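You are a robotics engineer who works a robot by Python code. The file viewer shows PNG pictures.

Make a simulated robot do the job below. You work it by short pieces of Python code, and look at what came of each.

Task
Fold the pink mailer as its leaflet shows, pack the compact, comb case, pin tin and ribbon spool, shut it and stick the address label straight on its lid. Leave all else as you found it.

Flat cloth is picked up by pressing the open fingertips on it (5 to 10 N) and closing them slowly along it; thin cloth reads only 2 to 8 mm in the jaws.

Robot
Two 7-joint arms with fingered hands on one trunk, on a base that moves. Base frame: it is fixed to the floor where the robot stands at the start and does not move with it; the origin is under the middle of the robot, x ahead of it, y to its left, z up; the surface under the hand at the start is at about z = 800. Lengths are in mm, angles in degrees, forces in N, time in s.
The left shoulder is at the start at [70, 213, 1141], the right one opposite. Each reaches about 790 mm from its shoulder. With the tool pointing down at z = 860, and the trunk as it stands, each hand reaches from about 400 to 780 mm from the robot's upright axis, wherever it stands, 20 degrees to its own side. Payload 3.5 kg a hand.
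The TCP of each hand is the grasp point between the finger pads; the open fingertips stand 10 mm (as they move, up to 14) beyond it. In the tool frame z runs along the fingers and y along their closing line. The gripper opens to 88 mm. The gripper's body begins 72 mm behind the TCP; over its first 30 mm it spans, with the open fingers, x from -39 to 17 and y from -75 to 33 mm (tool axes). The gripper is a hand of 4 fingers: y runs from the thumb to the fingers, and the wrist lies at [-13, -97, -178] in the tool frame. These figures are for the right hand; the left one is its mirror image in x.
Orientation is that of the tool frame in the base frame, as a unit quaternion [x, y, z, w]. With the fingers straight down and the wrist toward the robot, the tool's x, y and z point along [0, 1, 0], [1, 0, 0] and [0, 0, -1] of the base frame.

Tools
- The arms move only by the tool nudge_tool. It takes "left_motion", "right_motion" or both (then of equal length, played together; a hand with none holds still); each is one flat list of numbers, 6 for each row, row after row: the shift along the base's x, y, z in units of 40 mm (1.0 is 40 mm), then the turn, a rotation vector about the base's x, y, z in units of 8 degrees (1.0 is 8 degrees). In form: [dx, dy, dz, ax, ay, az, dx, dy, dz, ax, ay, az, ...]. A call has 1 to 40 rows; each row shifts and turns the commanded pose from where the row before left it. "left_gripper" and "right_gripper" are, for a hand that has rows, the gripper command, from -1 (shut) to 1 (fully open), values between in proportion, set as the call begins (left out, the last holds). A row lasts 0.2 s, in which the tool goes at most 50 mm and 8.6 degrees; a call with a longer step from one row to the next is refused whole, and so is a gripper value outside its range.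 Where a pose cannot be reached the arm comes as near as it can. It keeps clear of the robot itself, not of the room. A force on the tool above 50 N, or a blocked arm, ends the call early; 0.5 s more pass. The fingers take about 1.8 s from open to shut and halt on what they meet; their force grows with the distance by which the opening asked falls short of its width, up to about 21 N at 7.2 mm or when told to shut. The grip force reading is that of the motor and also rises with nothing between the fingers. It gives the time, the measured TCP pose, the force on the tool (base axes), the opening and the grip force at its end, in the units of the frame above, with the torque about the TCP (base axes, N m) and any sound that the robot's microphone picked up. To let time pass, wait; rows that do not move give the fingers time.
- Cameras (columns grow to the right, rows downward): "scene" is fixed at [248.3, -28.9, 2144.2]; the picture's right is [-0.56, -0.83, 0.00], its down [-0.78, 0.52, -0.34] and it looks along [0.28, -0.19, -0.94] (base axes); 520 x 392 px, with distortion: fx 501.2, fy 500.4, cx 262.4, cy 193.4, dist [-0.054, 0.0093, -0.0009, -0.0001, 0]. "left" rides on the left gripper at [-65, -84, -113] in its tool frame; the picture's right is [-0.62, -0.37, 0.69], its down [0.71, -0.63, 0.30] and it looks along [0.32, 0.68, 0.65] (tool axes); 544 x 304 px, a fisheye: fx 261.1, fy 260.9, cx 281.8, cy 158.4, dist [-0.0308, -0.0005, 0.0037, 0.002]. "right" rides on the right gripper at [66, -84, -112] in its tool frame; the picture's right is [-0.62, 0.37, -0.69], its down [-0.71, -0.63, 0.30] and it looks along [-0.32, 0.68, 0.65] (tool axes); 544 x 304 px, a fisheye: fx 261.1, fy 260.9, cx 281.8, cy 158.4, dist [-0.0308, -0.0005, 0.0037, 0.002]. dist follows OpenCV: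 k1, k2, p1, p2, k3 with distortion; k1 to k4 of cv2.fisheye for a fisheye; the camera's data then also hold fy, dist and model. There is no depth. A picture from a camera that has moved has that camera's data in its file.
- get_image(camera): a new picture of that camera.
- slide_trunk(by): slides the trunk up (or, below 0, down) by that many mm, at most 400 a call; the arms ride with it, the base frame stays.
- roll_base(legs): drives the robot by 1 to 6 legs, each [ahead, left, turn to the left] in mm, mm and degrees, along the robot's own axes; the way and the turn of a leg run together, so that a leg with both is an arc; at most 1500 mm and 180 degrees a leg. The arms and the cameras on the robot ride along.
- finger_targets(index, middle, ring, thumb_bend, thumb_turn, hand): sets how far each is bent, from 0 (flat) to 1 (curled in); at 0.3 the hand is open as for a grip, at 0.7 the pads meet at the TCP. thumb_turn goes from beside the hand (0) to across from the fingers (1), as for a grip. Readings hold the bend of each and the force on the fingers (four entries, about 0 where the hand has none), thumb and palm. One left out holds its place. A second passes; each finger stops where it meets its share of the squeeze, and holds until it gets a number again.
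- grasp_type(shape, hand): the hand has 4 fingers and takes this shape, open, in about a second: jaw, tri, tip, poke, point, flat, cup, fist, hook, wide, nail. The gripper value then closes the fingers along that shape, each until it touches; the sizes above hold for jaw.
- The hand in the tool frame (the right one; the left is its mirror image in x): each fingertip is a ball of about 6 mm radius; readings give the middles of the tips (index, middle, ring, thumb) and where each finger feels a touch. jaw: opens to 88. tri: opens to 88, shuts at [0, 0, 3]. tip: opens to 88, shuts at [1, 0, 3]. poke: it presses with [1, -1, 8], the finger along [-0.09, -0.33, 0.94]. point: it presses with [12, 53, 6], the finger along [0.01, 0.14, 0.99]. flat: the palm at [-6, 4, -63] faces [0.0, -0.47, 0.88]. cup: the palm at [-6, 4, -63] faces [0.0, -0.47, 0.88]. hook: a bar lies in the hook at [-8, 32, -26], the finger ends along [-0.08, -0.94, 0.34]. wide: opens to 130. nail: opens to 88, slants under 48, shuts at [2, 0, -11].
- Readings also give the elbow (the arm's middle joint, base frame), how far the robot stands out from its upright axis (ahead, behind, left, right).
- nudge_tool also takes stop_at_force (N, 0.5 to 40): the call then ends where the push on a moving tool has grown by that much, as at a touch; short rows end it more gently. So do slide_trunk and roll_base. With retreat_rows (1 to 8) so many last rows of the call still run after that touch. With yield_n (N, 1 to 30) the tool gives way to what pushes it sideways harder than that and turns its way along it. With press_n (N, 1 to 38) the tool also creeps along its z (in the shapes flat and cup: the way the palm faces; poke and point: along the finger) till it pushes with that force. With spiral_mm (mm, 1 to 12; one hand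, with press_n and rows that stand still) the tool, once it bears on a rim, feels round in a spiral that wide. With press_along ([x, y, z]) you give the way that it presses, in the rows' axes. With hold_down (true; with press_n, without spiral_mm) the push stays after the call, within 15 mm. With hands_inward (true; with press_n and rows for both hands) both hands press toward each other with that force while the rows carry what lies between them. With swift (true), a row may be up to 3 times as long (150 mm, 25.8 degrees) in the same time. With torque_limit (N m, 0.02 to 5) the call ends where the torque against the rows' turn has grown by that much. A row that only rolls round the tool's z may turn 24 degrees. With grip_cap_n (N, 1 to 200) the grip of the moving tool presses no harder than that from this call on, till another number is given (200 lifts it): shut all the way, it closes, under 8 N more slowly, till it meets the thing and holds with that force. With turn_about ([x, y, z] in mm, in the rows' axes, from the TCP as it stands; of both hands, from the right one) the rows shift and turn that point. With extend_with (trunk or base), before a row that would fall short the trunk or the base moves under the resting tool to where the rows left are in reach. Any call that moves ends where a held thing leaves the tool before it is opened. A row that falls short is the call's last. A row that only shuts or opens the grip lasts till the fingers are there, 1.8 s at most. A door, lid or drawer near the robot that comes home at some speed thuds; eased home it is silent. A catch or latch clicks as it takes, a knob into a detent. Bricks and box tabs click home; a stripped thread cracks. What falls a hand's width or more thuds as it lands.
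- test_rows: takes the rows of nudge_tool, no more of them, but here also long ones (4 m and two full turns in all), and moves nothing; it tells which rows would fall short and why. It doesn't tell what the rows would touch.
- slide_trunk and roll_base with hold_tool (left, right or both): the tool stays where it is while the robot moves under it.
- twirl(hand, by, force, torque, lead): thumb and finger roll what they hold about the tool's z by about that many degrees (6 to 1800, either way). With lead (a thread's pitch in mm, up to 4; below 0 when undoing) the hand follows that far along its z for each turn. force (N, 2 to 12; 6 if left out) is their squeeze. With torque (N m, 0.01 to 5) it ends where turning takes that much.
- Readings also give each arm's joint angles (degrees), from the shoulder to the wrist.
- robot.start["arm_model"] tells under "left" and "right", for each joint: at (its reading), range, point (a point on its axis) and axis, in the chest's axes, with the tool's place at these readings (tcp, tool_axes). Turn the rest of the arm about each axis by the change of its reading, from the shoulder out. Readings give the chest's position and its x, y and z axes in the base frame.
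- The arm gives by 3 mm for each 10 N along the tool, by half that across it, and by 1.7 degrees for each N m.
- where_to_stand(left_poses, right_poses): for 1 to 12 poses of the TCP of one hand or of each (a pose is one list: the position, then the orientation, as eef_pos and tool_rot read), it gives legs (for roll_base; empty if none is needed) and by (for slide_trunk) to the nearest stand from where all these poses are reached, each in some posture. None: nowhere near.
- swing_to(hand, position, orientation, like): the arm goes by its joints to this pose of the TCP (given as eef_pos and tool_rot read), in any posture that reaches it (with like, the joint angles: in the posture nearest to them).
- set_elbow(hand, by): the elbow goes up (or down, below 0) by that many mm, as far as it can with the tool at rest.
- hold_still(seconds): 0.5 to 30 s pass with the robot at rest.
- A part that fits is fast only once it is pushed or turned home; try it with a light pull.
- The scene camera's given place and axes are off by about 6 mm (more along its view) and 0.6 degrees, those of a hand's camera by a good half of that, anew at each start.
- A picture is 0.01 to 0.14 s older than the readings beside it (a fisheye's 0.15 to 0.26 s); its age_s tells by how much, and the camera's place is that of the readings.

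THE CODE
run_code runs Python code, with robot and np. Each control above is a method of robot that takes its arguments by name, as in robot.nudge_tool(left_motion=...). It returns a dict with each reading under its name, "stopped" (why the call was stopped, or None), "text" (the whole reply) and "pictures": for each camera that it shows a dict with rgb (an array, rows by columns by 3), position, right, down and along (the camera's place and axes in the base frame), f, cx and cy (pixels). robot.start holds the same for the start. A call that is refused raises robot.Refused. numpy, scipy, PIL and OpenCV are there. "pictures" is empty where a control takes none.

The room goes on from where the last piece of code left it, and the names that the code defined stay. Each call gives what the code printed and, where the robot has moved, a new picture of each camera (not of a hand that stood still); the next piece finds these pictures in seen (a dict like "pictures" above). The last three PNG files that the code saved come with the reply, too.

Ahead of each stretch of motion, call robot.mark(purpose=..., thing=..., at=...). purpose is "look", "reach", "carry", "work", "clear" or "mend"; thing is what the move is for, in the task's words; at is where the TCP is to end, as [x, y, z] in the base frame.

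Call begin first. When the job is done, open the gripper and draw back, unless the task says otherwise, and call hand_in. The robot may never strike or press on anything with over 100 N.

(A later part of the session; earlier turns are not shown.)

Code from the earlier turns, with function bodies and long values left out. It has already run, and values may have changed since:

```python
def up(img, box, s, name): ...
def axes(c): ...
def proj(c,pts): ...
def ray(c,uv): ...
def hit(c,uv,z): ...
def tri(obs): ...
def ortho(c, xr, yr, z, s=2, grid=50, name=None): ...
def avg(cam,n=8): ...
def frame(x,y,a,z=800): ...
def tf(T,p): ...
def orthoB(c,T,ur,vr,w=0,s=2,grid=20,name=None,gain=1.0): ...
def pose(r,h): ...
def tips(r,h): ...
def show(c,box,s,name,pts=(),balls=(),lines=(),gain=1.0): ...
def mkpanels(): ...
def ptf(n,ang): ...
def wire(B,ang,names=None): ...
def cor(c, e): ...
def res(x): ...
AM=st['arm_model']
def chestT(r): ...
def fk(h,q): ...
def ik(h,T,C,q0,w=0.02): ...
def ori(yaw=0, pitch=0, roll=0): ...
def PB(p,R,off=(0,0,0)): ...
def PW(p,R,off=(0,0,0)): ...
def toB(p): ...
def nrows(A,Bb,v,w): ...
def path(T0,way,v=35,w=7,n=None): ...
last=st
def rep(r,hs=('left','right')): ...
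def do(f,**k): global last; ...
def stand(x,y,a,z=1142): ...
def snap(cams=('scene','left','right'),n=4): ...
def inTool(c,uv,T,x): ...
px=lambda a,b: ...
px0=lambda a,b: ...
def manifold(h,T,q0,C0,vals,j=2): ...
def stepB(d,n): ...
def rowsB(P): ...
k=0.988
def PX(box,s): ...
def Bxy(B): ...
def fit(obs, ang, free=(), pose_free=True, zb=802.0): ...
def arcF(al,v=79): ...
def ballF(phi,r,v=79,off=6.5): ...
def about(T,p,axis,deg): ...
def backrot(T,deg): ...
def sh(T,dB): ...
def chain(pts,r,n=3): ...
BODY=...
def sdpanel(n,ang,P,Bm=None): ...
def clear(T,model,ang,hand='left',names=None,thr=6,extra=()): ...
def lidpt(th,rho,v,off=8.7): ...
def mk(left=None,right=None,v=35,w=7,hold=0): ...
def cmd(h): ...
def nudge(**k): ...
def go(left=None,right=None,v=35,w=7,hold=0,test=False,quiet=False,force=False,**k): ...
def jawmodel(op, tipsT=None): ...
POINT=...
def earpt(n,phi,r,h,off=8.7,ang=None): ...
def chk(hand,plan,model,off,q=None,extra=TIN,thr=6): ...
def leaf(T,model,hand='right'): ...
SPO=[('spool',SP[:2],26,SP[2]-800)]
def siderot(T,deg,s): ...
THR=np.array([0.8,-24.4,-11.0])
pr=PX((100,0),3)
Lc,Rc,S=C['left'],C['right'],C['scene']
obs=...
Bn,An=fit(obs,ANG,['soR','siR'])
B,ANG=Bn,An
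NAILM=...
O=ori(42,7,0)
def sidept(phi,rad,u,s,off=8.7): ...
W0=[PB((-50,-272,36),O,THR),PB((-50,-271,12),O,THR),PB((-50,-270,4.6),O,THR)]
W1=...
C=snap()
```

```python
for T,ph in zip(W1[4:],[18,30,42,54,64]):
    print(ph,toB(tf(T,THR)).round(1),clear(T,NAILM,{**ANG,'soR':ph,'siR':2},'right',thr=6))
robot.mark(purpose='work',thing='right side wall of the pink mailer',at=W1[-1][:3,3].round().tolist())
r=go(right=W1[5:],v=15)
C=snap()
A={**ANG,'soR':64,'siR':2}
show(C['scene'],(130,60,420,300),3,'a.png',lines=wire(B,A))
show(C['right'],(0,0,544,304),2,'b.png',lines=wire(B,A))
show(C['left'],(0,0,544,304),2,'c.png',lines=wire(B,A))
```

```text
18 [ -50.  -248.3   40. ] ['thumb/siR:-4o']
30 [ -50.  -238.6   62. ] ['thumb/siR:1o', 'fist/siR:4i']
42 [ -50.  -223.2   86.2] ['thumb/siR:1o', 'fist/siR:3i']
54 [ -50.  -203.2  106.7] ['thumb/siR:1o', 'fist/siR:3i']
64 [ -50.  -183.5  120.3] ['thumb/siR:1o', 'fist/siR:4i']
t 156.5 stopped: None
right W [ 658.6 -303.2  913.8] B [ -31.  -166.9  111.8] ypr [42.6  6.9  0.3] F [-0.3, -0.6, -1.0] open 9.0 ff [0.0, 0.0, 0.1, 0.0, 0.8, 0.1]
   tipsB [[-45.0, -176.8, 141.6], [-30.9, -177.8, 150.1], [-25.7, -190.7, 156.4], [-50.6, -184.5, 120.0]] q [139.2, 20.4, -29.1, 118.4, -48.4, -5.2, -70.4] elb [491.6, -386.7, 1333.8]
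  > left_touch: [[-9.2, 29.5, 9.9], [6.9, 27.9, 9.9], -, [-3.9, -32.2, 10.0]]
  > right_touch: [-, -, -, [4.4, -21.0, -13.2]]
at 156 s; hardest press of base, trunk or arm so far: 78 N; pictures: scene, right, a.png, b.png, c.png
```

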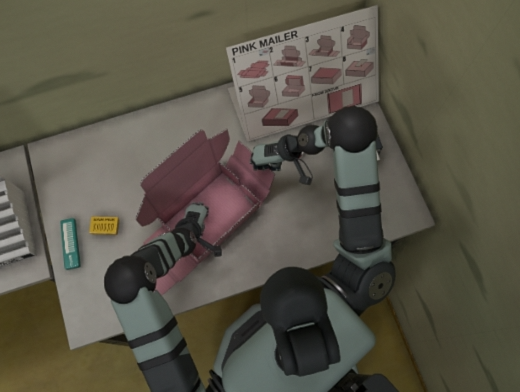

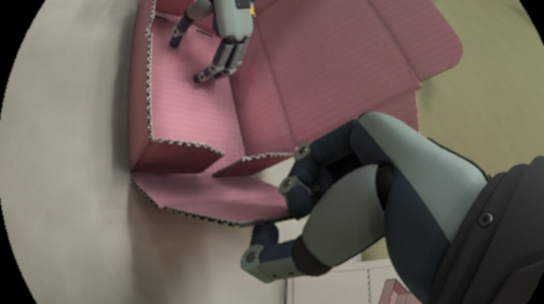

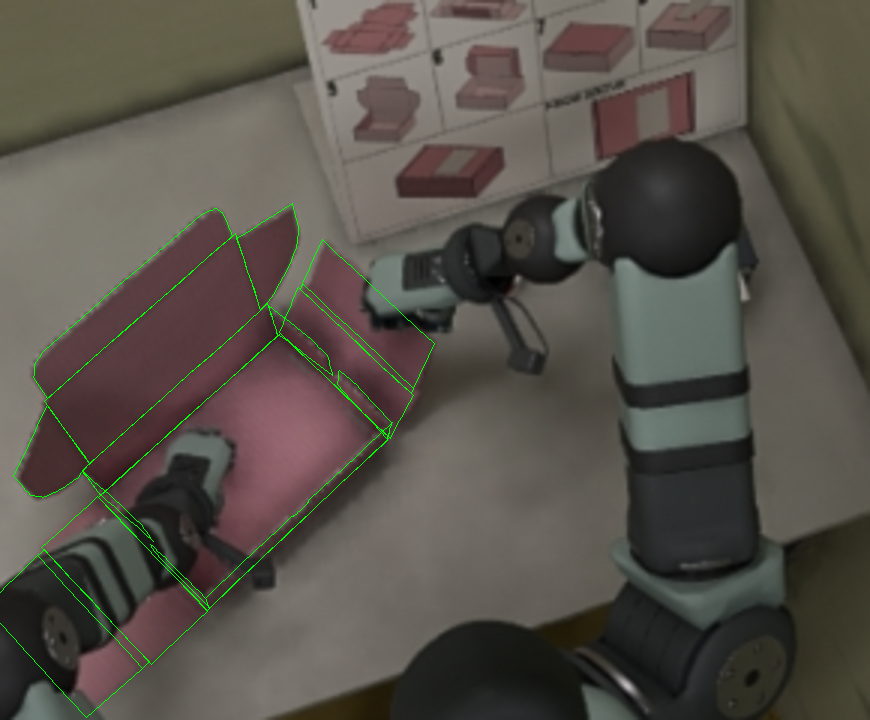

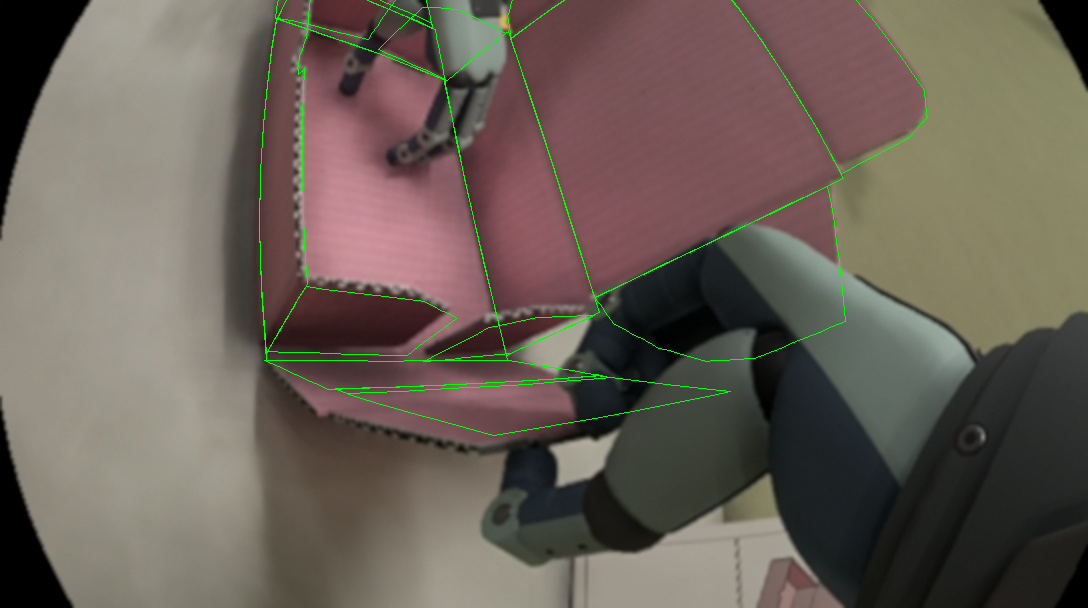

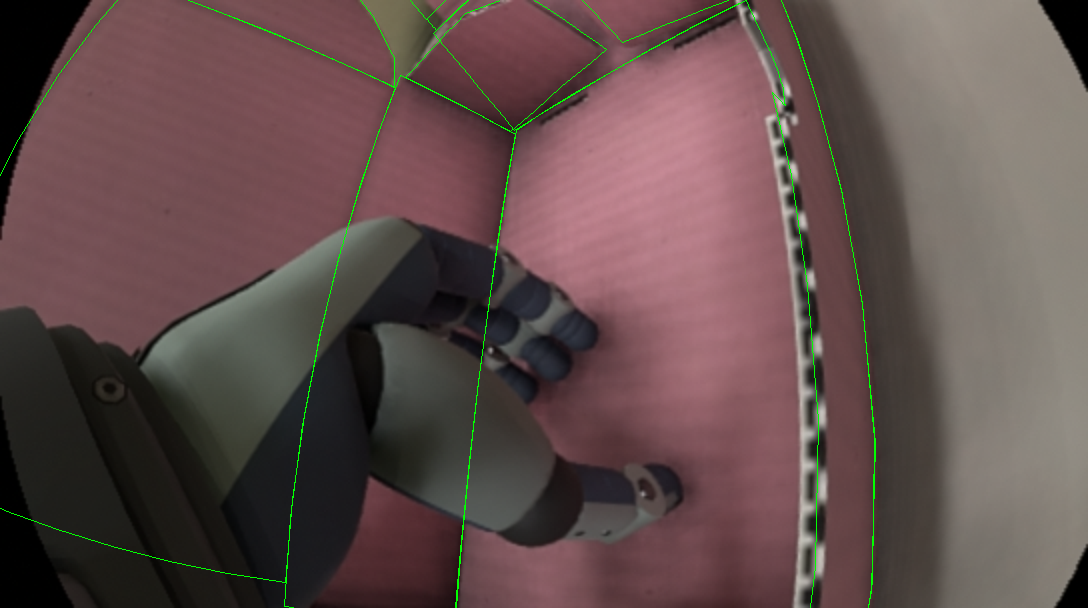

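```python
show(C['right'],(120,130,320,260),5,'a.png',gain=1.4)
print(k)
print({n:np.round(np.array(v),0).tolist()[:3] for n,v in BODY.items()})
```

```text
0.988
{'palm': [[-4, 22, -60, 12], [-4, 5, -72, 12], [-4, -12, -85, 12]], 'wrist': [[13, -50, -115, 34], [13, -66, -136, 34], [13, -97, -178, 42]], 'cam': [[-68, -91, -120, 18], [-42, -84, -127, 7], [-22, -78, -134, 7]]}
at 156 s; hardest press of base, trunk or arm so far: 78 N; pictures: a.png
```

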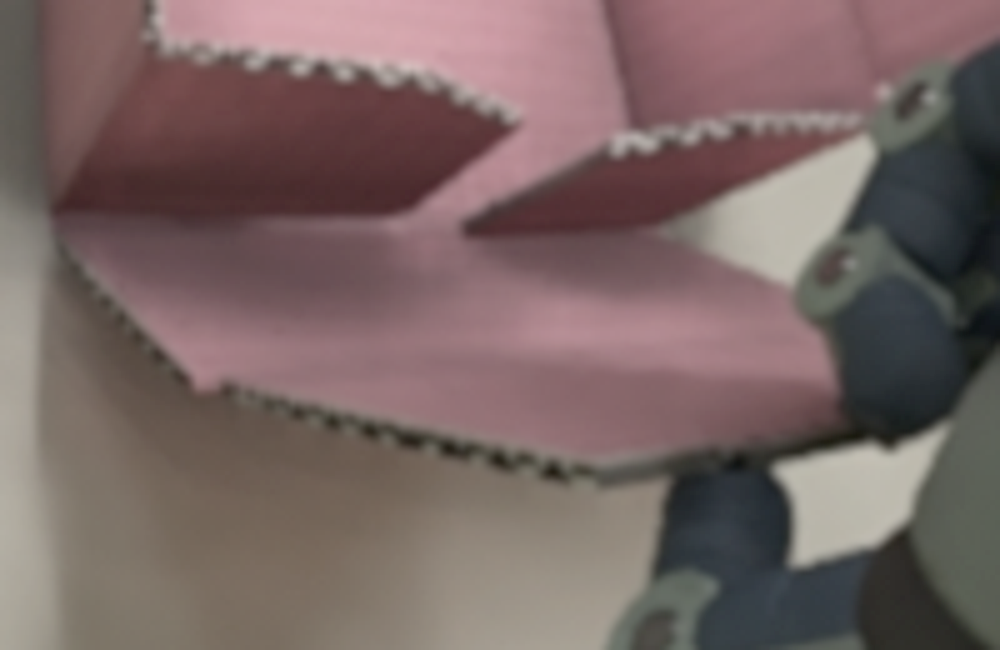

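```python
P=PX((120,130,320,260),5);c=C['right']
obs=[(c,P(200,388),'soR',(-76,-186)),(c,P(590,462),'siR',(-70.5,-259.5)),(c,P(58,218),'base',(-76,-117)),(c,P(225,382),'spR',(-73,-190))]
_,a=fit(obs,{**ANG,'soR':55,'spR':10,'siR':10},free=('soR','spR','siR'),pose_free=False)
show(c,(120,130,320,260),5,'a.png',gain=1.4,lines=wire(B,a,['soR','spR','siR','feR','beR']))
```

```text
pose [ 656.5 -133.5   11.2] {'soR': 55.4, 'spR': 75.3, 'siR': -65.1} res [ 2.9  2.2 -0.1 -0.   0.7  6.4  3.  -1.7]
at 156 s; hardest press of base, trunk or arm so far: 78 N; pictures: a.png
```

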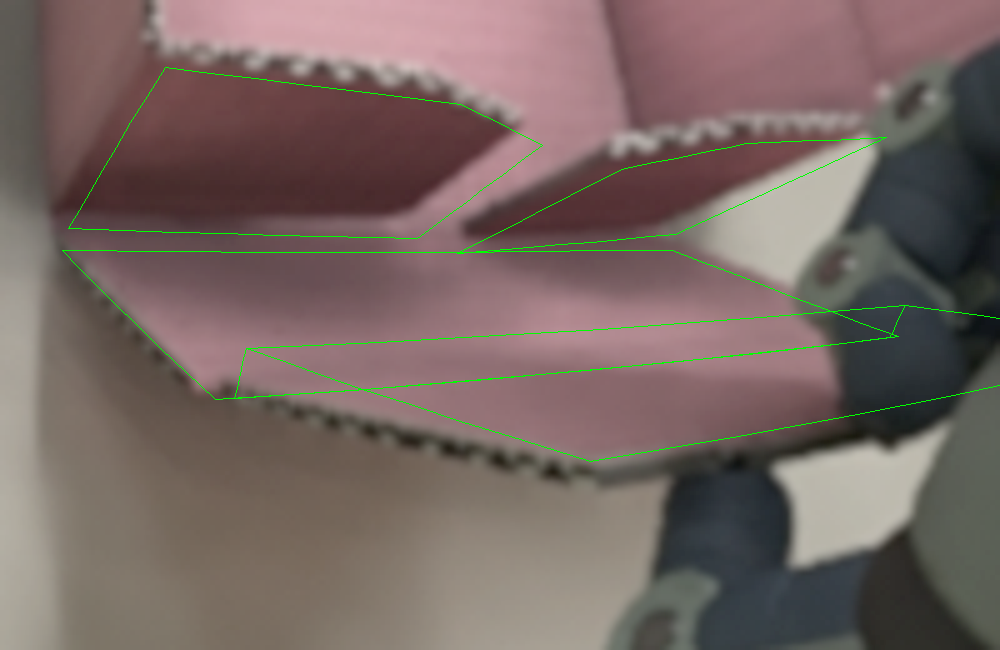

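```python
obs=[(c,P(200,388),'soR',(-76,-186)),(c,P(590,462),'siR',(-70.5,-259.5)),(c,P(58,218),'base',(-76,-117)),(c,P(163,42),'front',(-144.5,-114)),(c,P(520,120),'feR',(-126,-185)),(c,P(465,230),'beR',(78,-185)),(c,P(612,146),'beR',(125,-185))]
Bn,a=fit(obs,{**ANG,'soR':55,'spR':8,'siR':10},free=('soR','siR','front','feR','beR'),pose_free=True)
show(c,(120,0,400,260),4,'a.png',gain=1.4,lines=wire(Bn,a))
show(C['left'],(0,0,544,304),2,'b.png',gain=1.4,lines=wire(Bn,a))
```

```text
pose [ 656.5 -130.3   10.6] {'soR': 53.1, 'siR': 11.0, 'front': 84.5, 'feR': 88.7, 'beR': 85.7} res [-0.   0.1  0.4 -0.  -0.5  2.   0.1 -2.   2.6 -0.5 -3.   0.6 -0.   0.1]
at 156 s; hardest press of base, trunk or arm so far: 78 N; pictures: a.png, b.png
```

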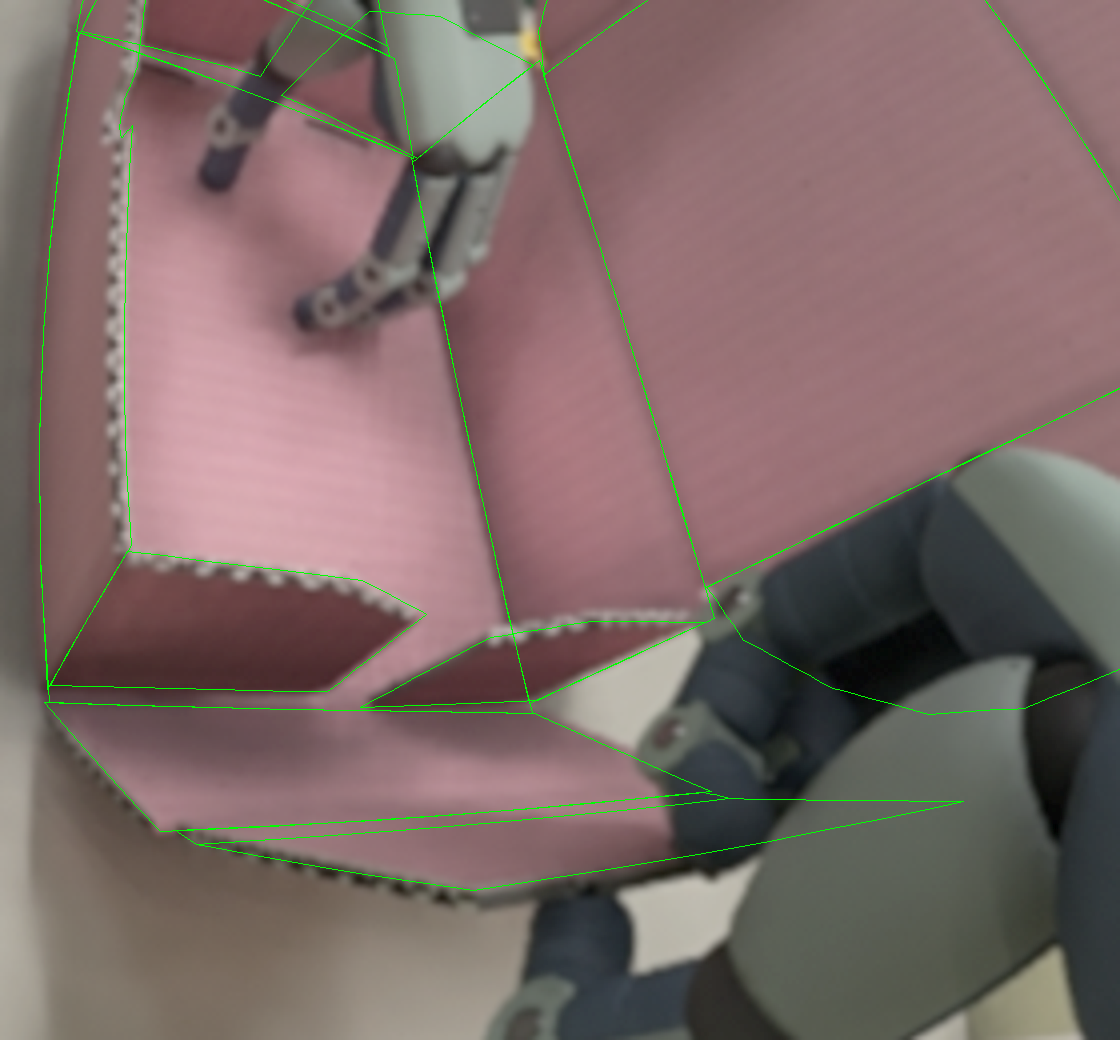

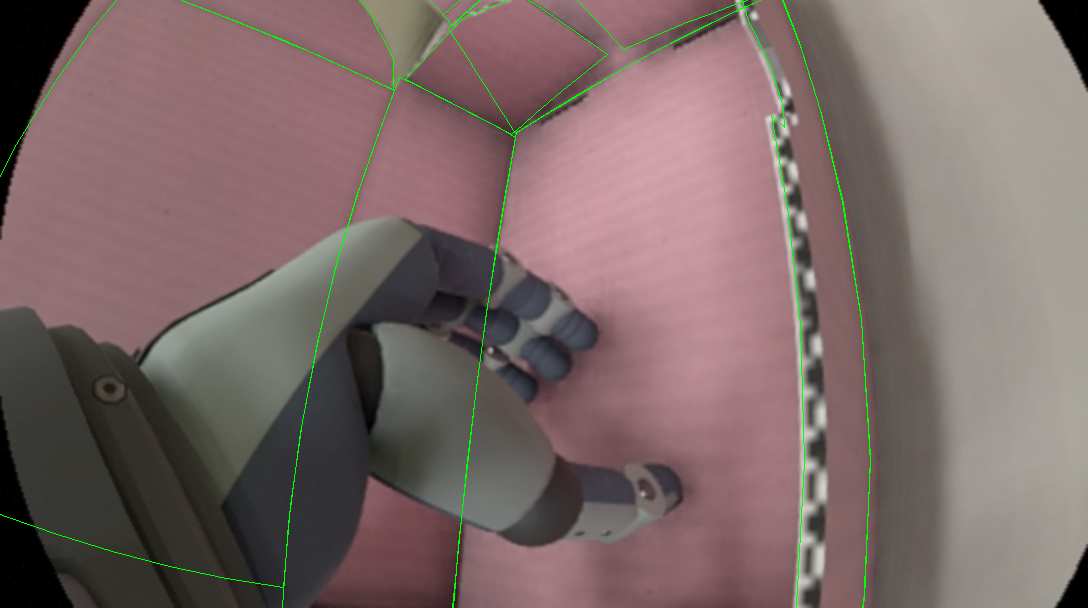

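```python
B=frame(656.5,-131.5,11.0,802.0)
def sidechain(so,sp,si,rad,u,s,off=8.7):
    S='R' if s<0 else 'L'
    T=ptf('si'+S,{'so'+S:so,'sp'+S:sp,'si'+S:si})
    return tf(T,[u,s*(191.7+rad),1-off])
def sph(T,model,hand):
    sp=np.concatenate([np.array(v,float) for v in model.values()])
    if hand=='right': sp[:,0]*=-1
    return np.c_[tf(T,sp[:,:3]),sp[:,3]]
def hh(TL,mL,TR,mR):
    a,b=sph(TL,mL,'left'),sph(TR,mR,'right')
    return round(float((np.linalg.norm(a[:,None,:3]-b[None,:,:3],axis=2)-a[:,None,3]-b[None,:,3]).min()),1)
print('now',toB(tips(last,'right')[3]).round(1),sidechain(53,9,10,57,-50,-1).round(1))
q=np.array(last['right_joint angles']);W2=[]
for st,rad,u,o in[((62,14,14),55,-49,(44,7,0)),((71,19,19),53,-47,(48,7,0)),((79,24,24),51,-45,(52,7,0)),((86,30,30),49,-43,(56,7,0)),((90,38,38),48,-41,(60,7,0)),((90,47,47),48,-40,(64,7,0))]:
    p=sidechain(*st,rad,u,-1);T=PB(p,ori(*o),THR);q,e,pp=ik('right',T,chestT(last),q);W2.append(T)
    print(st,p.round(),q.round(),round(e,1),clear(T,NAILM,{**ANG,'soR':st[0],'spR':st[1],'siR':st[2]},'right',thr=10),hh(pose(last,'left'),jawmodel(45),T,NAILM))
go(right=W2,v=15,test=True)
```

```text
now [ -50.2 -186.7  120. ] [ -50.  -186.2  114. ]
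(62, 14, 14) [ -49. -158.  124.] [140.  18. -26. 120. -48.  -3. -69.] 0.0 ['thumb/siR:-1o', 'fist/siR:3i'] 137.8
(71, 19, 19) [ -47. -129.  126.] [139.  14. -23. 121. -47.  -2. -69.] 0.0 ['thumb/siR:-1o', 'fist/siR:3i'] 112.9
(79, 24, 24) [ -45. -103.  122.] [138.  12. -19. 121. -47.  -2. -70.] 0.0 ['thumb/siR:-1o', 'fist/siR:4o'] 89.3
(86, 30, 30) [-43. -81. 111.] [135.  10. -16. 120. -47.  -1. -71.] 0.0 ['thumb/siR:-1o', 'fist/siR:6o'] 65.5
(90, 38, 38) [-41. -66.  95.] [131.   9. -14. 118. -48.  -1. -72.] 0.0 ['thumb/siR:-1o'] 44.3
(90, 47, 47) [-40. -61.  80.] [128.   9. -13. 115. -48.  -3. -75.] 0.0 ['thumb/siR:-2o'] 31.0
11 every row is in reach
at 156 s; hardest press of base, trunk or arm so far: 78 N; pictures: scene
```

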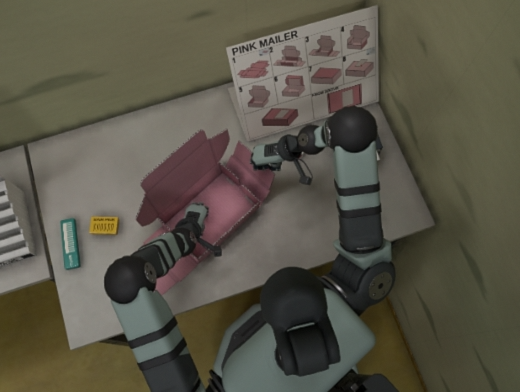

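```python
robot.mark(purpose='work',thing='right side wall of the pink mailer',at=W2[3][:3,3].round().tolist())
r=go(right=W2[:4],v=15)
C=snap()
A={**ANG,'soR':86,'spR':30,'siR':30}
show(C['right'],(0,0,544,304),2,'b.png',lines=wire(B,A))
show(C['left'],(0,0,544,304),2,'c.png',lines=wire(B,A))
```

```text
t 158.5 stopped: None
right W [ 641.2 -196.   905.9] B [-27.3 -60.4 103.9] ypr [55.9  7.  -0.3] F [-0.9, -1.8, 2.4] open 9.0 ff [0.0, 0.0, 0.0, 0.0, 2.3, 0.0]
   tipsB [[-41.1, -74.5, 134.3], [-26.4, -70.7, 142.8], [-17.2, -82.2, 148.8], [-42.2, -81.7, 113.1]] q [135.5, 9.9, -15.9, 121.0, -46.8, -0.5, -70.9] elb [511.8, -326.1, 1326.4]
  > left_touch: [[-7.6, 28.3, 10.7], [7.2, 29.1, 10.8], -, [-3.6, -33.1, 10.4]]
  > right_touch: [-, -, -, [5.2, -21.9, -4.8]]
at 158 s; hardest press of base, trunk or arm so far: 78 N; pictures: scene, right, b.png, c.png
```

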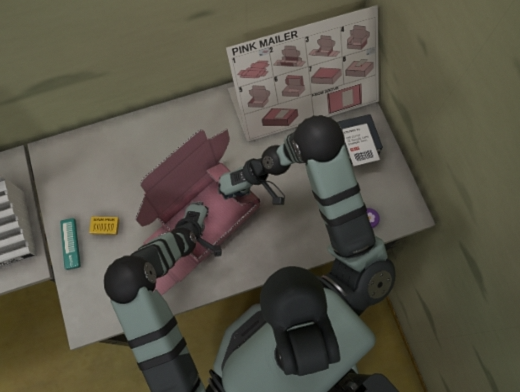

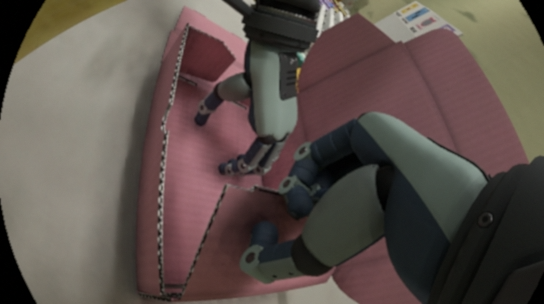

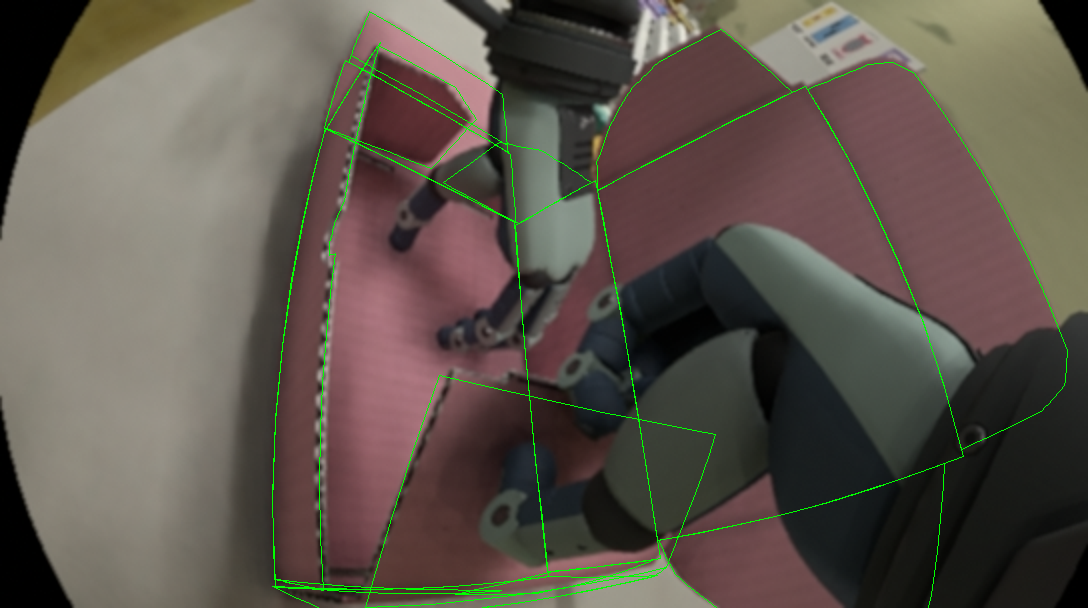

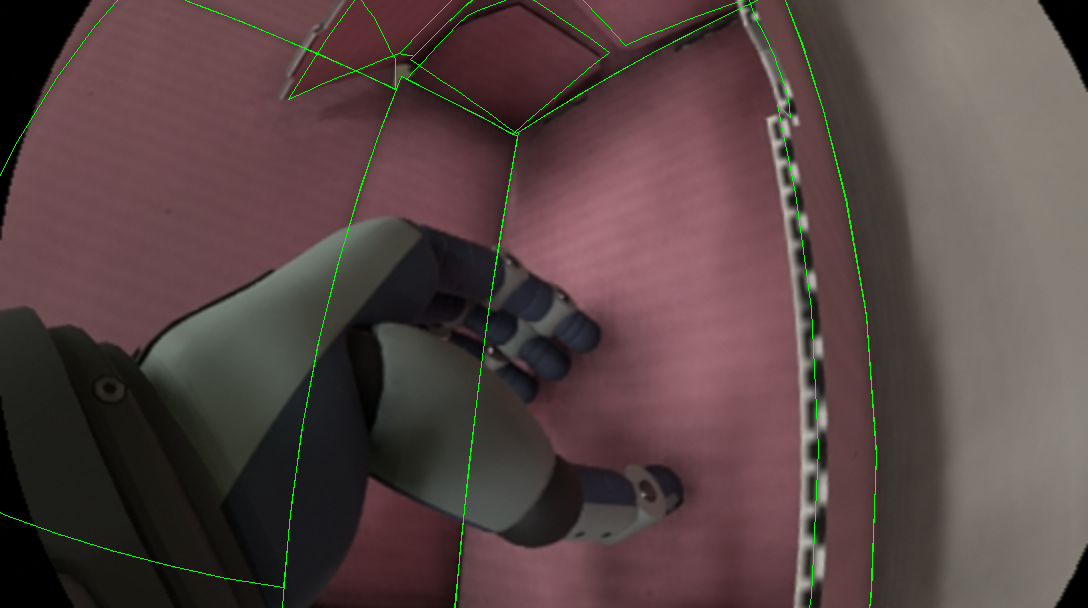

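```python
JR=lambda op:jawmodel(op)
def pinch(F,T,u,s,yaw=None):
    # fingertips at F=(|v|,w), thumb at T: pose and opening of a jaw hand across side wall s
    F=np.array(F,float);T=np.array(T,float);d=F-T;L=np.linalg.norm(d);pitch=np.degrees(np.arctan2(d[1],-d[0]))
    R=ori(-90*s if yaw is None else yaw,pitch,0);m=(F+T)/2
    return PB((u,s*m[0],m[1]),R,(0,0,2.0)),L-12,pitch
q=np.array(last['right_joint angles'])
p=sidechain(89,55,55,46,-40,-1);W3=W2[4:]+[PB(p,ori(66,7,0),THR)]
print(p.round(),clear(W3[-1],NAILM,{**ANG,'soR':89,'spR':55,'siR':55},'right',thr=10),hh(pose(last,'left'),jawmodel(45),W3[-1],NAILM))
W4=[PB((-39,-68,92),ori(70,9,0),THR),PB((-36,-90,120),ori(76,13,0),THR),PB((-30,-130,146),ori(84,20,0),THR),PB((-22,-172,146),ori(90,26,0),THR)]
for T in W3+W4:
    q,e,pp=ik('right',T,chestT(last),q);print(toB(T[:3,3]).round(),q.round(),round(e,1),leaf(T,NAILM,'right'),clear(T,NAILM,{**ANG,'soR':60,'spR':37,'siR':37},'right',thr=10))
print(clear(W4[-1],jawmodel(88),{**ANG,'soR':60,'spR':37,'siR':37},'right',thr=25),leaf(W4[-1],jawmodel(88),'right'))
for F,Tt,st in[((116,110),(178,72),(60,37,37)),((85,102),(150,66),(78,38,38)),((62,78),(126,56),(90,45,45)),((62,53),(125,50),(90,60,60)),((77,32),(125,40),(90,75,75)),((98,25),(125,28),(90,90,90))]:
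    T,op,pi=pinch(F,Tt,-15,-1);q,e,pp=ik('right',T,chestT(last),q)
    print(F,round(op),round(pi),q.round(),round(e,1),clear(T,jawmodel(op),{**ANG,'soR':st[0],'spR':st[1],'siR':st[2]},'right',thr=6),leaf(T,jawmodel(op),'right'),hh(pose(last,'left'),jawmodel(45),T,jawmodel(op)))
```

```text
[-40. -64.  67.] ['thumb/siR:-3o'] 26.2
[-28. -44.  88.] [132.   9. -14. 118. -47.  -1. -73.] 0.0 (222, 'thumb') []
[-28. -39.  72.] [128.   9. -13. 115. -48.  -3. -75.] 0.0 (216, 'thumb') []
[-29. -41.  59.] [125.  10. -13. 113. -49.  -4. -77.] 0.0 (208, 'thumb') []
[-29. -44.  85.] [128.  11. -14. 113. -52. -10. -79.] 0.0 (215, 'thumb') ['thumb/siR:9i']
[-29. -65. 115.] [131.  16. -17. 108. -57. -21. -81.] 0.0 (208, 'wrist') ['thumb/siR:-2o']
[ -26. -104.  144.] [129.  26. -16.  96. -66. -38. -78.] 0.0 (181, 'wrist') []
[ -21. -145.  147.] [119.  40.  -4.  79. -72. -56. -71.] 0.0 (137, 'wrist') []
[] (137, 'wrist')
(116, 110) 61 32 [100.  46.  15.  67. -72. -61. -70.] 0.0 ['index/siR:-4o', 'middle/siR:-4o', 'ring/siR:-1o'] (92, 'wrist') 116.2
(85, 102) 62 29 [106.  39.   5.  75. -68. -52. -77.] 0.0 ['index/siR:-3o', 'middle/siR:-3o', 'ring/siR:-0o'] (106, 'wrist') 84.4
(62, 78) 56 19 [114.  28.  -6.  85. -60. -41. -84.] 0.0 ['index/siR:-6o', 'middle/siR:-6o', 'ring/siR:-4o', 'thumb/feR:1o', 'thumb/soR:1o', 'thumb/spR:5o'] (129, 'wrist') 57.3
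(62, 53) 51 3 [120.  14. -13.  94. -49. -32. -88.] 0.0 ['index/siR:-4o', 'middle/siR:-4o', 'ring/siR:-1o', 'thumb/feR:-0o', 'thumb/soR:-0o', 'thumb/spR:1o'] (152, 'thumb') 54.0
(77, 32) 37 -9 [122.   5. -15.  97. -42. -26. -87.] 0.0 ['index/siR:-2o', 'middle/siR:-2o', 'ring/siR:-0o', 'thumb/feR:-1o', 'thumb/soR:-2o', 'thumb/spR:1o'] (147, 'thumb') 56.4
(98, 25) 15 -6 [119.   9. -15.  95. -44. -28. -89.] 0.0 ['index/siR:0o', 'middle/siR:0o', 'ring/siR:1o', 'thumb/feR:-0o', 'thumb/soR:-0o', 'thumb/spR:4o'] (141, 'thumb') 69.8
at 158 s; hardest press of base, trunk or arm so far: 78 N; pictures: none, as the robot has not moved
```

```python
print(AM['right']['range'])
robot.mark(purpose='work',thing='right inner wall of the pink mailer',at=W3[-1][:3,3].round().tolist())
r=go(right=W3,v=12)
c1=snap(('right','left'),2)
A={**ANG,'soR':89,'spR':55,'siR':55}
show(c1['right'],(0,0,544,304),2,'a.png',lines=wire(B,A))
show(c1['left'],(100,0,400,150),3,'b.png',lines=wire(B,A))
```

```text
[[-66.0, 170.0], [-23.0, 147.0], [-147.0, 147.0], [2.0, 144.0], [-84.0, 84.0], [-115.0, 115.0], [-172.0, 172.0]]
t 160.0 stopped: None
right W [ 636.  -176.   863.6] B [-28.6 -39.8  61.6] ypr [65.8  6.7  0.1] F [-0.5, -0.1, 3.5] open 7.7 ff [0.0, 0.1, 0.0, 0.0, 2.8, 0.0]
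   tipsB [[-39.4, -55.0, 91.7], [-25.6, -49.7, 100.4], [-14.5, -59.4, 106.4], [-38.9, -61.2, 71.1]] q [126.0, 9.2, -12.5, 114.4, -48.4, -3.2, -77.2] elb [535.0, -315.4, 1290.8]
  > left_touch: [-, [6.8, 30.0, 9.7], -, [-3.9, -33.9, 10.0]]
  > right_touch: [-, -, -, [-2.8, -25.9, -6.0]]
at 160 s; hardest press of base, trunk or arm so far: 78 N; pictures: scene, right, a.png, b.png
```

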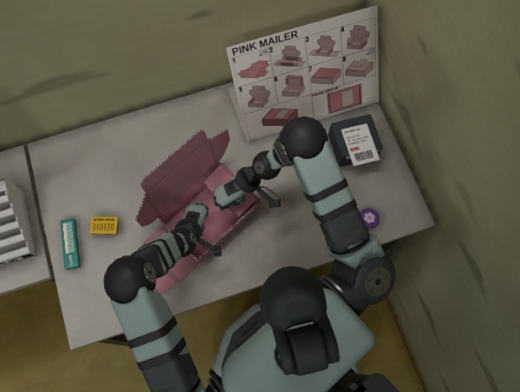

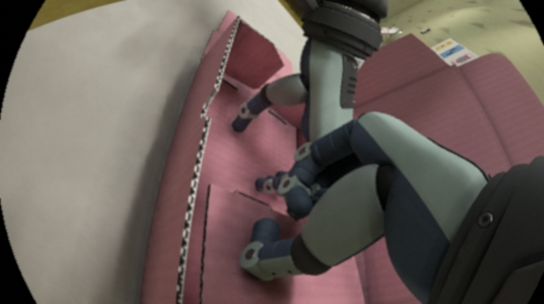

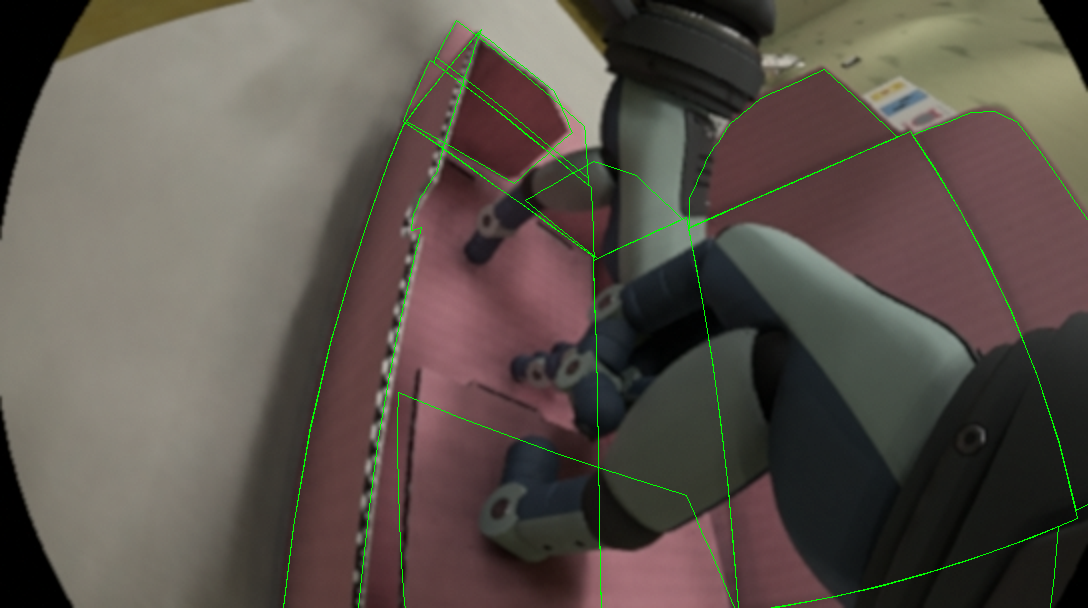

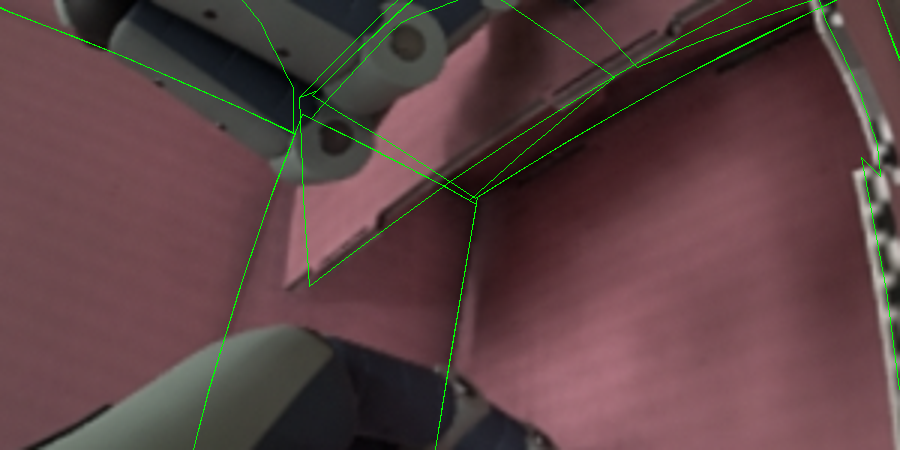

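```python
W4=[PB((-39,-66,94),ori(70,9,0),THR),PB((-36,-86,122),ori(76,12,0),THR),PB((-30,-122,146),ori(83,16,0),THR),PB((-18,-168,142),ori(90,20,0),THR)]
robot.mark(purpose='reach',thing='right side wall of the pink mailer',at=W4[-1][:3,3].round().tolist())
r=go(right=W4,v=22)
C=snap()
A={**ANG,'soR':60,'spR':37,'siR':37}
show(C['right'],(0,0,544,304),2,'a.png',lines=wire(B,A))
show(C['left'],(100,0,400,150),3,'b.png',lines=wire(B,A))
print(clear(pose(last,'right'),jawmodel(88),A,'right',thr=30))
```

```text
t 161.9 stopped: None
right W [ 666.9 -274.5  943.3] B [ -17.1 -142.4  141.3] ypr [89.5 20.2 -0.1] F [0.0, -0.8, 0.1] open 8.2 ff [0.0, 0.0, 0.0, 0.0, 0.0, 0.0]
   tipsB [[-21.0, -167.2, 166.2], [-10.5, -159.1, 177.3], [3.5, -164.8, 182.1], [-18.6, -169.0, 144.4]] q [123.8, 32.7, -11.8, 83.9, -68.8, -50.0, -74.8] elb [517.8, -428.1, 1255.9]
  > left_touch: [-, [7.0, 27.1, 10.2], -, [-4.4, -33.2, 9.1]]
[]
at 162 s; hardest press of base, trunk or arm so far: 78 N; pictures: scene, right, a.png, b.png
```

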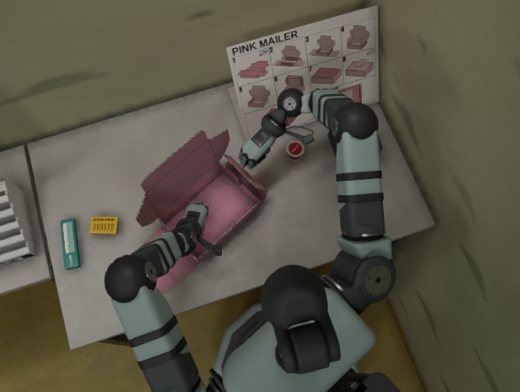

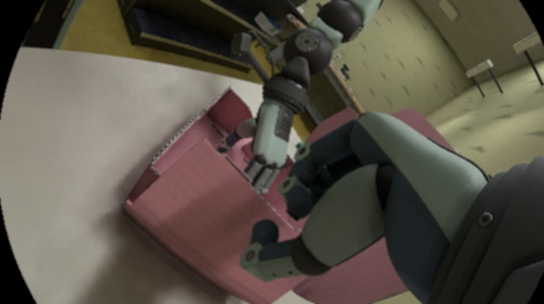

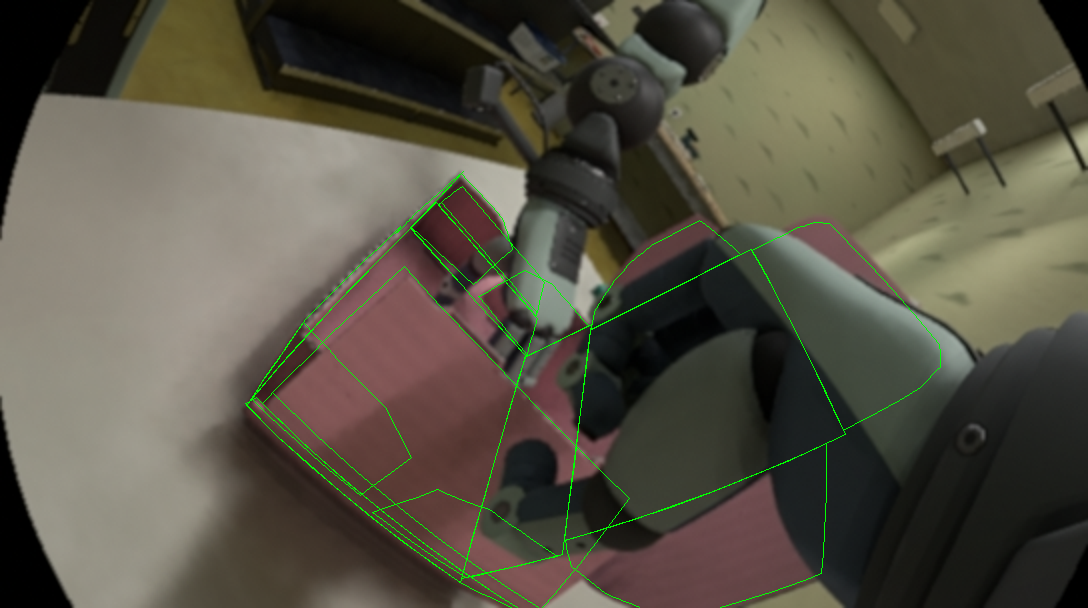

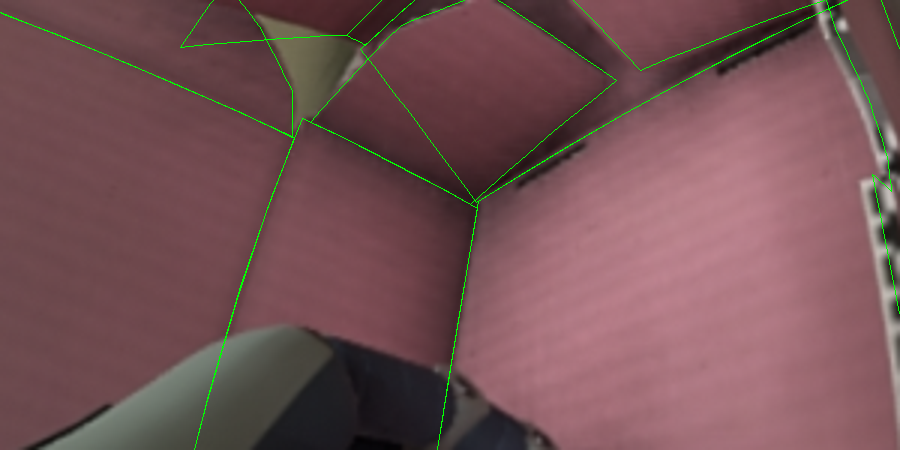

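```python
def fpose(F,pitch,op,u,s):
    L=op+12;a=np.radians(pitch);T=(F[0]+L*np.cos(a),F[1]-L*np.sin(a));return pinch(F,T,u,s)[0]
r=do(robot.grasp_type,shape='jaw',hand='right')
W5=[fpose(F,p,56,-15,-1) for F,p in[((122,124),20),((108,110),20),((88,104),20),((70,91),19),((61,77),16)]]
robot.mark(purpose='work',thing='right side wall of the pink mailer',at=W5[-1][:3,3].round().tolist())
r=go(right=W5,v=12,right_gripper=2*56/88-1)
C=snap()
A={**ANG,'soR':90,'spR':46,'siR':46}
show(C['right'],(0,0,544,304),2,'a.png',lines=wire(B,A))
show(C['left'],(100,0,400,150),3,'b.png',lines=wire(B,A))
```

```text
t 165.2 stopped: None
right W [ 660.1 -226.   871.3] B [-14.5 -93.5  69.3] ypr [90.  15.7 -0. ] F [1.2, -0.8, 6.1] open 61.5 ff [6.5, 0.0, 0.0, 0.0, 5.9, 0.1]
   tipsB [[-19.2, -58.4, 76.4], [-5.7, -59.9, 75.1], [9.0, -61.8, 77.8], [-14.3, -132.2, 56.4]] q [115.8, 22.4, -11.6, 87.9, -62.5, -36.8, -83.5] elb [551.1, -378.6, 1236.5]
  > left_touch: [-, [6.9, 28.0, 10.1], -, [-2.9, -32.8, 8.3]]
  > right_touch: [[7.4, 31.8, -35.6], -, -, [-0.5, -36.7, 3.2]]
at 165 s; hardest press of base, trunk or arm so far: 78 N; pictures: scene, right, a.png, b.png
```

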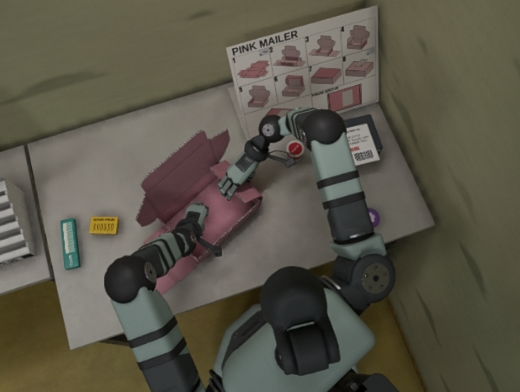

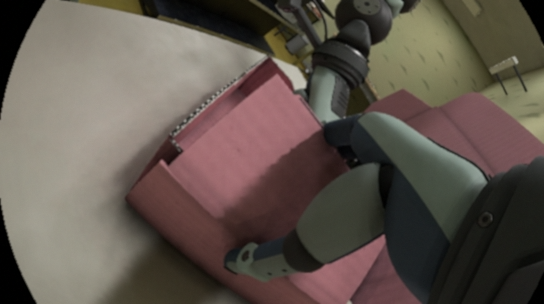

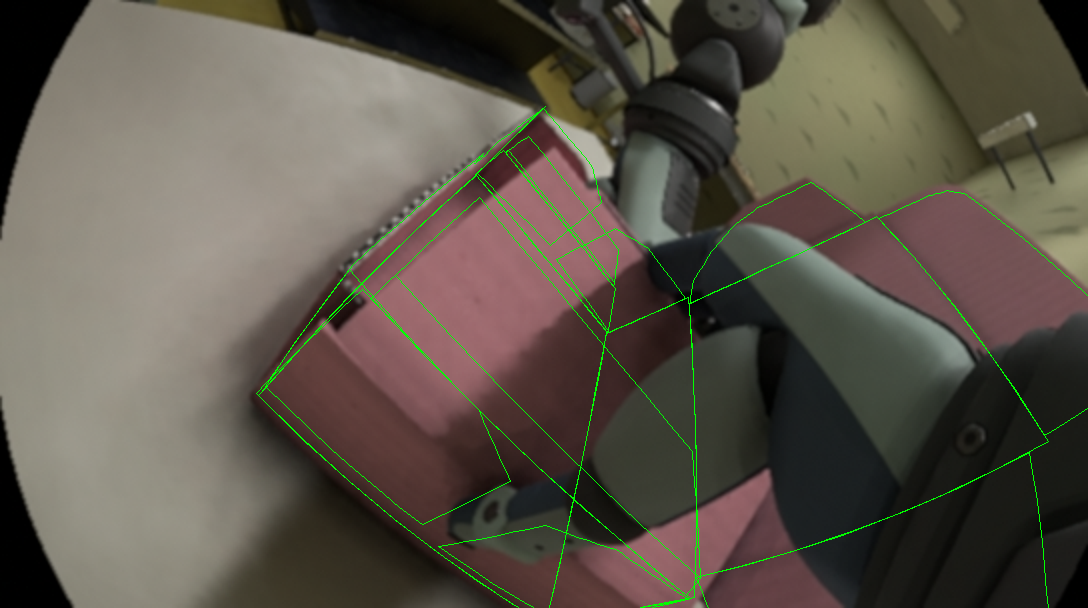

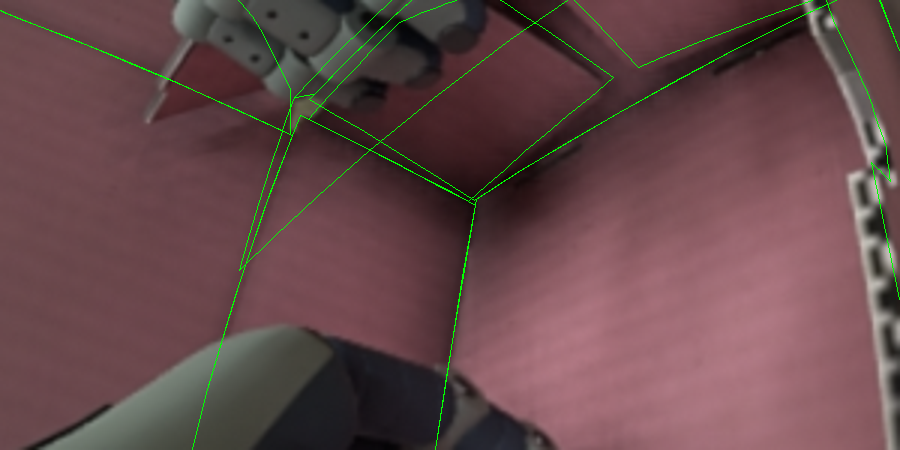

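```python
W6=[fpose(F,p,56,-15,-1) for F,p in[((66,100),17),((80,128),20),((112,134),20),((124,120),20)]]
robot.mark(purpose='mend',thing='right inner wall of the pink mailer',at=W6[-1][:3,3].round().tolist())
r=go(right=W6,v=16)
C=snap()
A={**ANG,'soR':62,'spR':34,'siR':34}
show(C['right'],(0,0,544,304),2,'a.png',lines=wire(B,A),balls=[(p,6) for p in tips(last,'right')])
```

```text
t 166.5 stopped: stopped in row 4 (right hand): the held thing left the tool; the commanded pose is now the measured one
right W [ 663.5 -238.8  903.6] B [ -13.6 -106.7  101.6] ypr [90.1 17.8  0.1] F [0.4, -0.2, 0.9] open 56.7 ff [0.0, 0.1, 0.0, 0.0, 0.7, 0.0]
   tipsB [[-19.2, -73.1, 108.7], [-4.9, -73.3, 108.6], [9.7, -74.3, 111.7], [-13.8, -138.3, 88.1]] q [119.2, 25.9, -11.5, 86.8, -65.2, -41.9, -79.9] elb [540.2, -395.2, 1243.8]
  > left_touch: [-, [6.8, 28.0, 10.0], -, [-3.6, -32.1, 10.4]]
  > right_touch: [-, -, -, [-0.3, -30.1, 6.9]]
at 167 s; hardest press of base, trunk or arm so far: 78 N; pictures: scene, right, a.png
```

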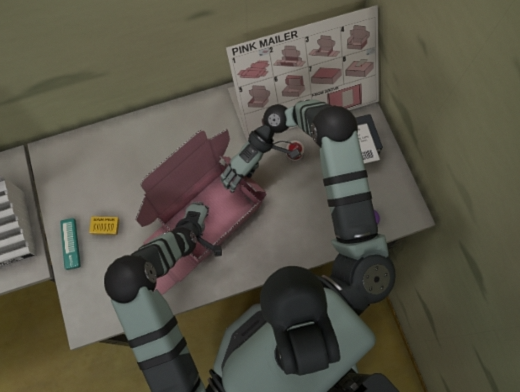

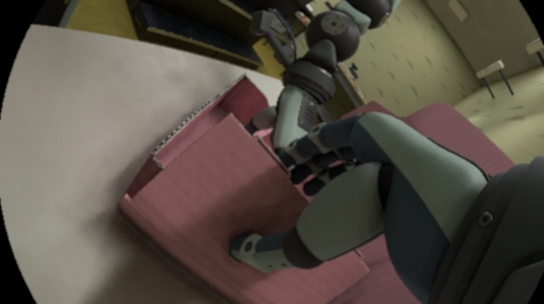

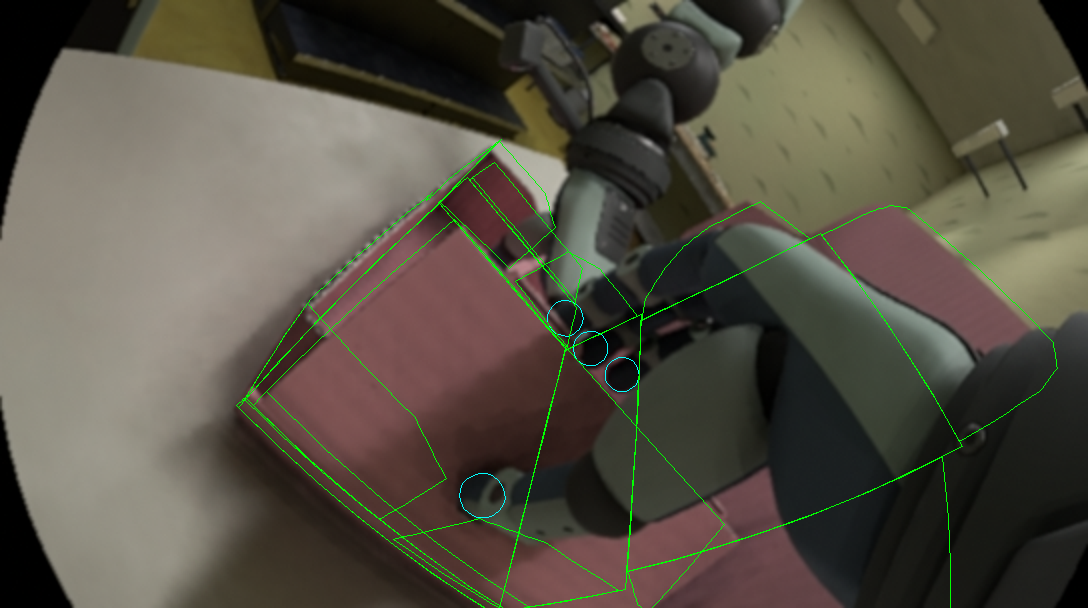

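```python
W6=[fpose(F,p,56,-15,-1) for F,p in[((82,131),20),((112,136),20),((127,120),20),((116,108),20)]]
r=go(right=W6,v=16)
C=snap()
A={**ANG,'soR':62,'spR':34,'siR':34}
show(C['right'],(0,0,544,304),2,'a.png',lines=wire(B,A),balls=[(p,6) for p in tips(last,'right')])
```

```text
t 168.2 stopped: None
right W [ 669.6 -279.5  900.8] B [ -15.4 -147.8   98.8] ypr [90.2 20.4  0.1] F [-0.1, 0.3, -1.0] open 56.8 ff [0.0, 0.0, 0.1, 0.0, 0.1, 0.1]
   tipsB [[-21.0, -114.6, 107.4], [-6.7, -114.8, 107.3], [7.9, -115.8, 110.4], [-15.6, -178.8, 83.9]] q [115.1, 34.1, -8.8, 78.4, -69.3, -49.6, -77.1] elb [530.8, -433.1, 1220.1]
  > left_touch: [-, [6.9, 27.4, 10.3], -, [-3.9, -32.9, 9.5]]
at 168 s; hardest press of base, trunk or arm so far: 78 N; pictures: scene, right, a.png
```

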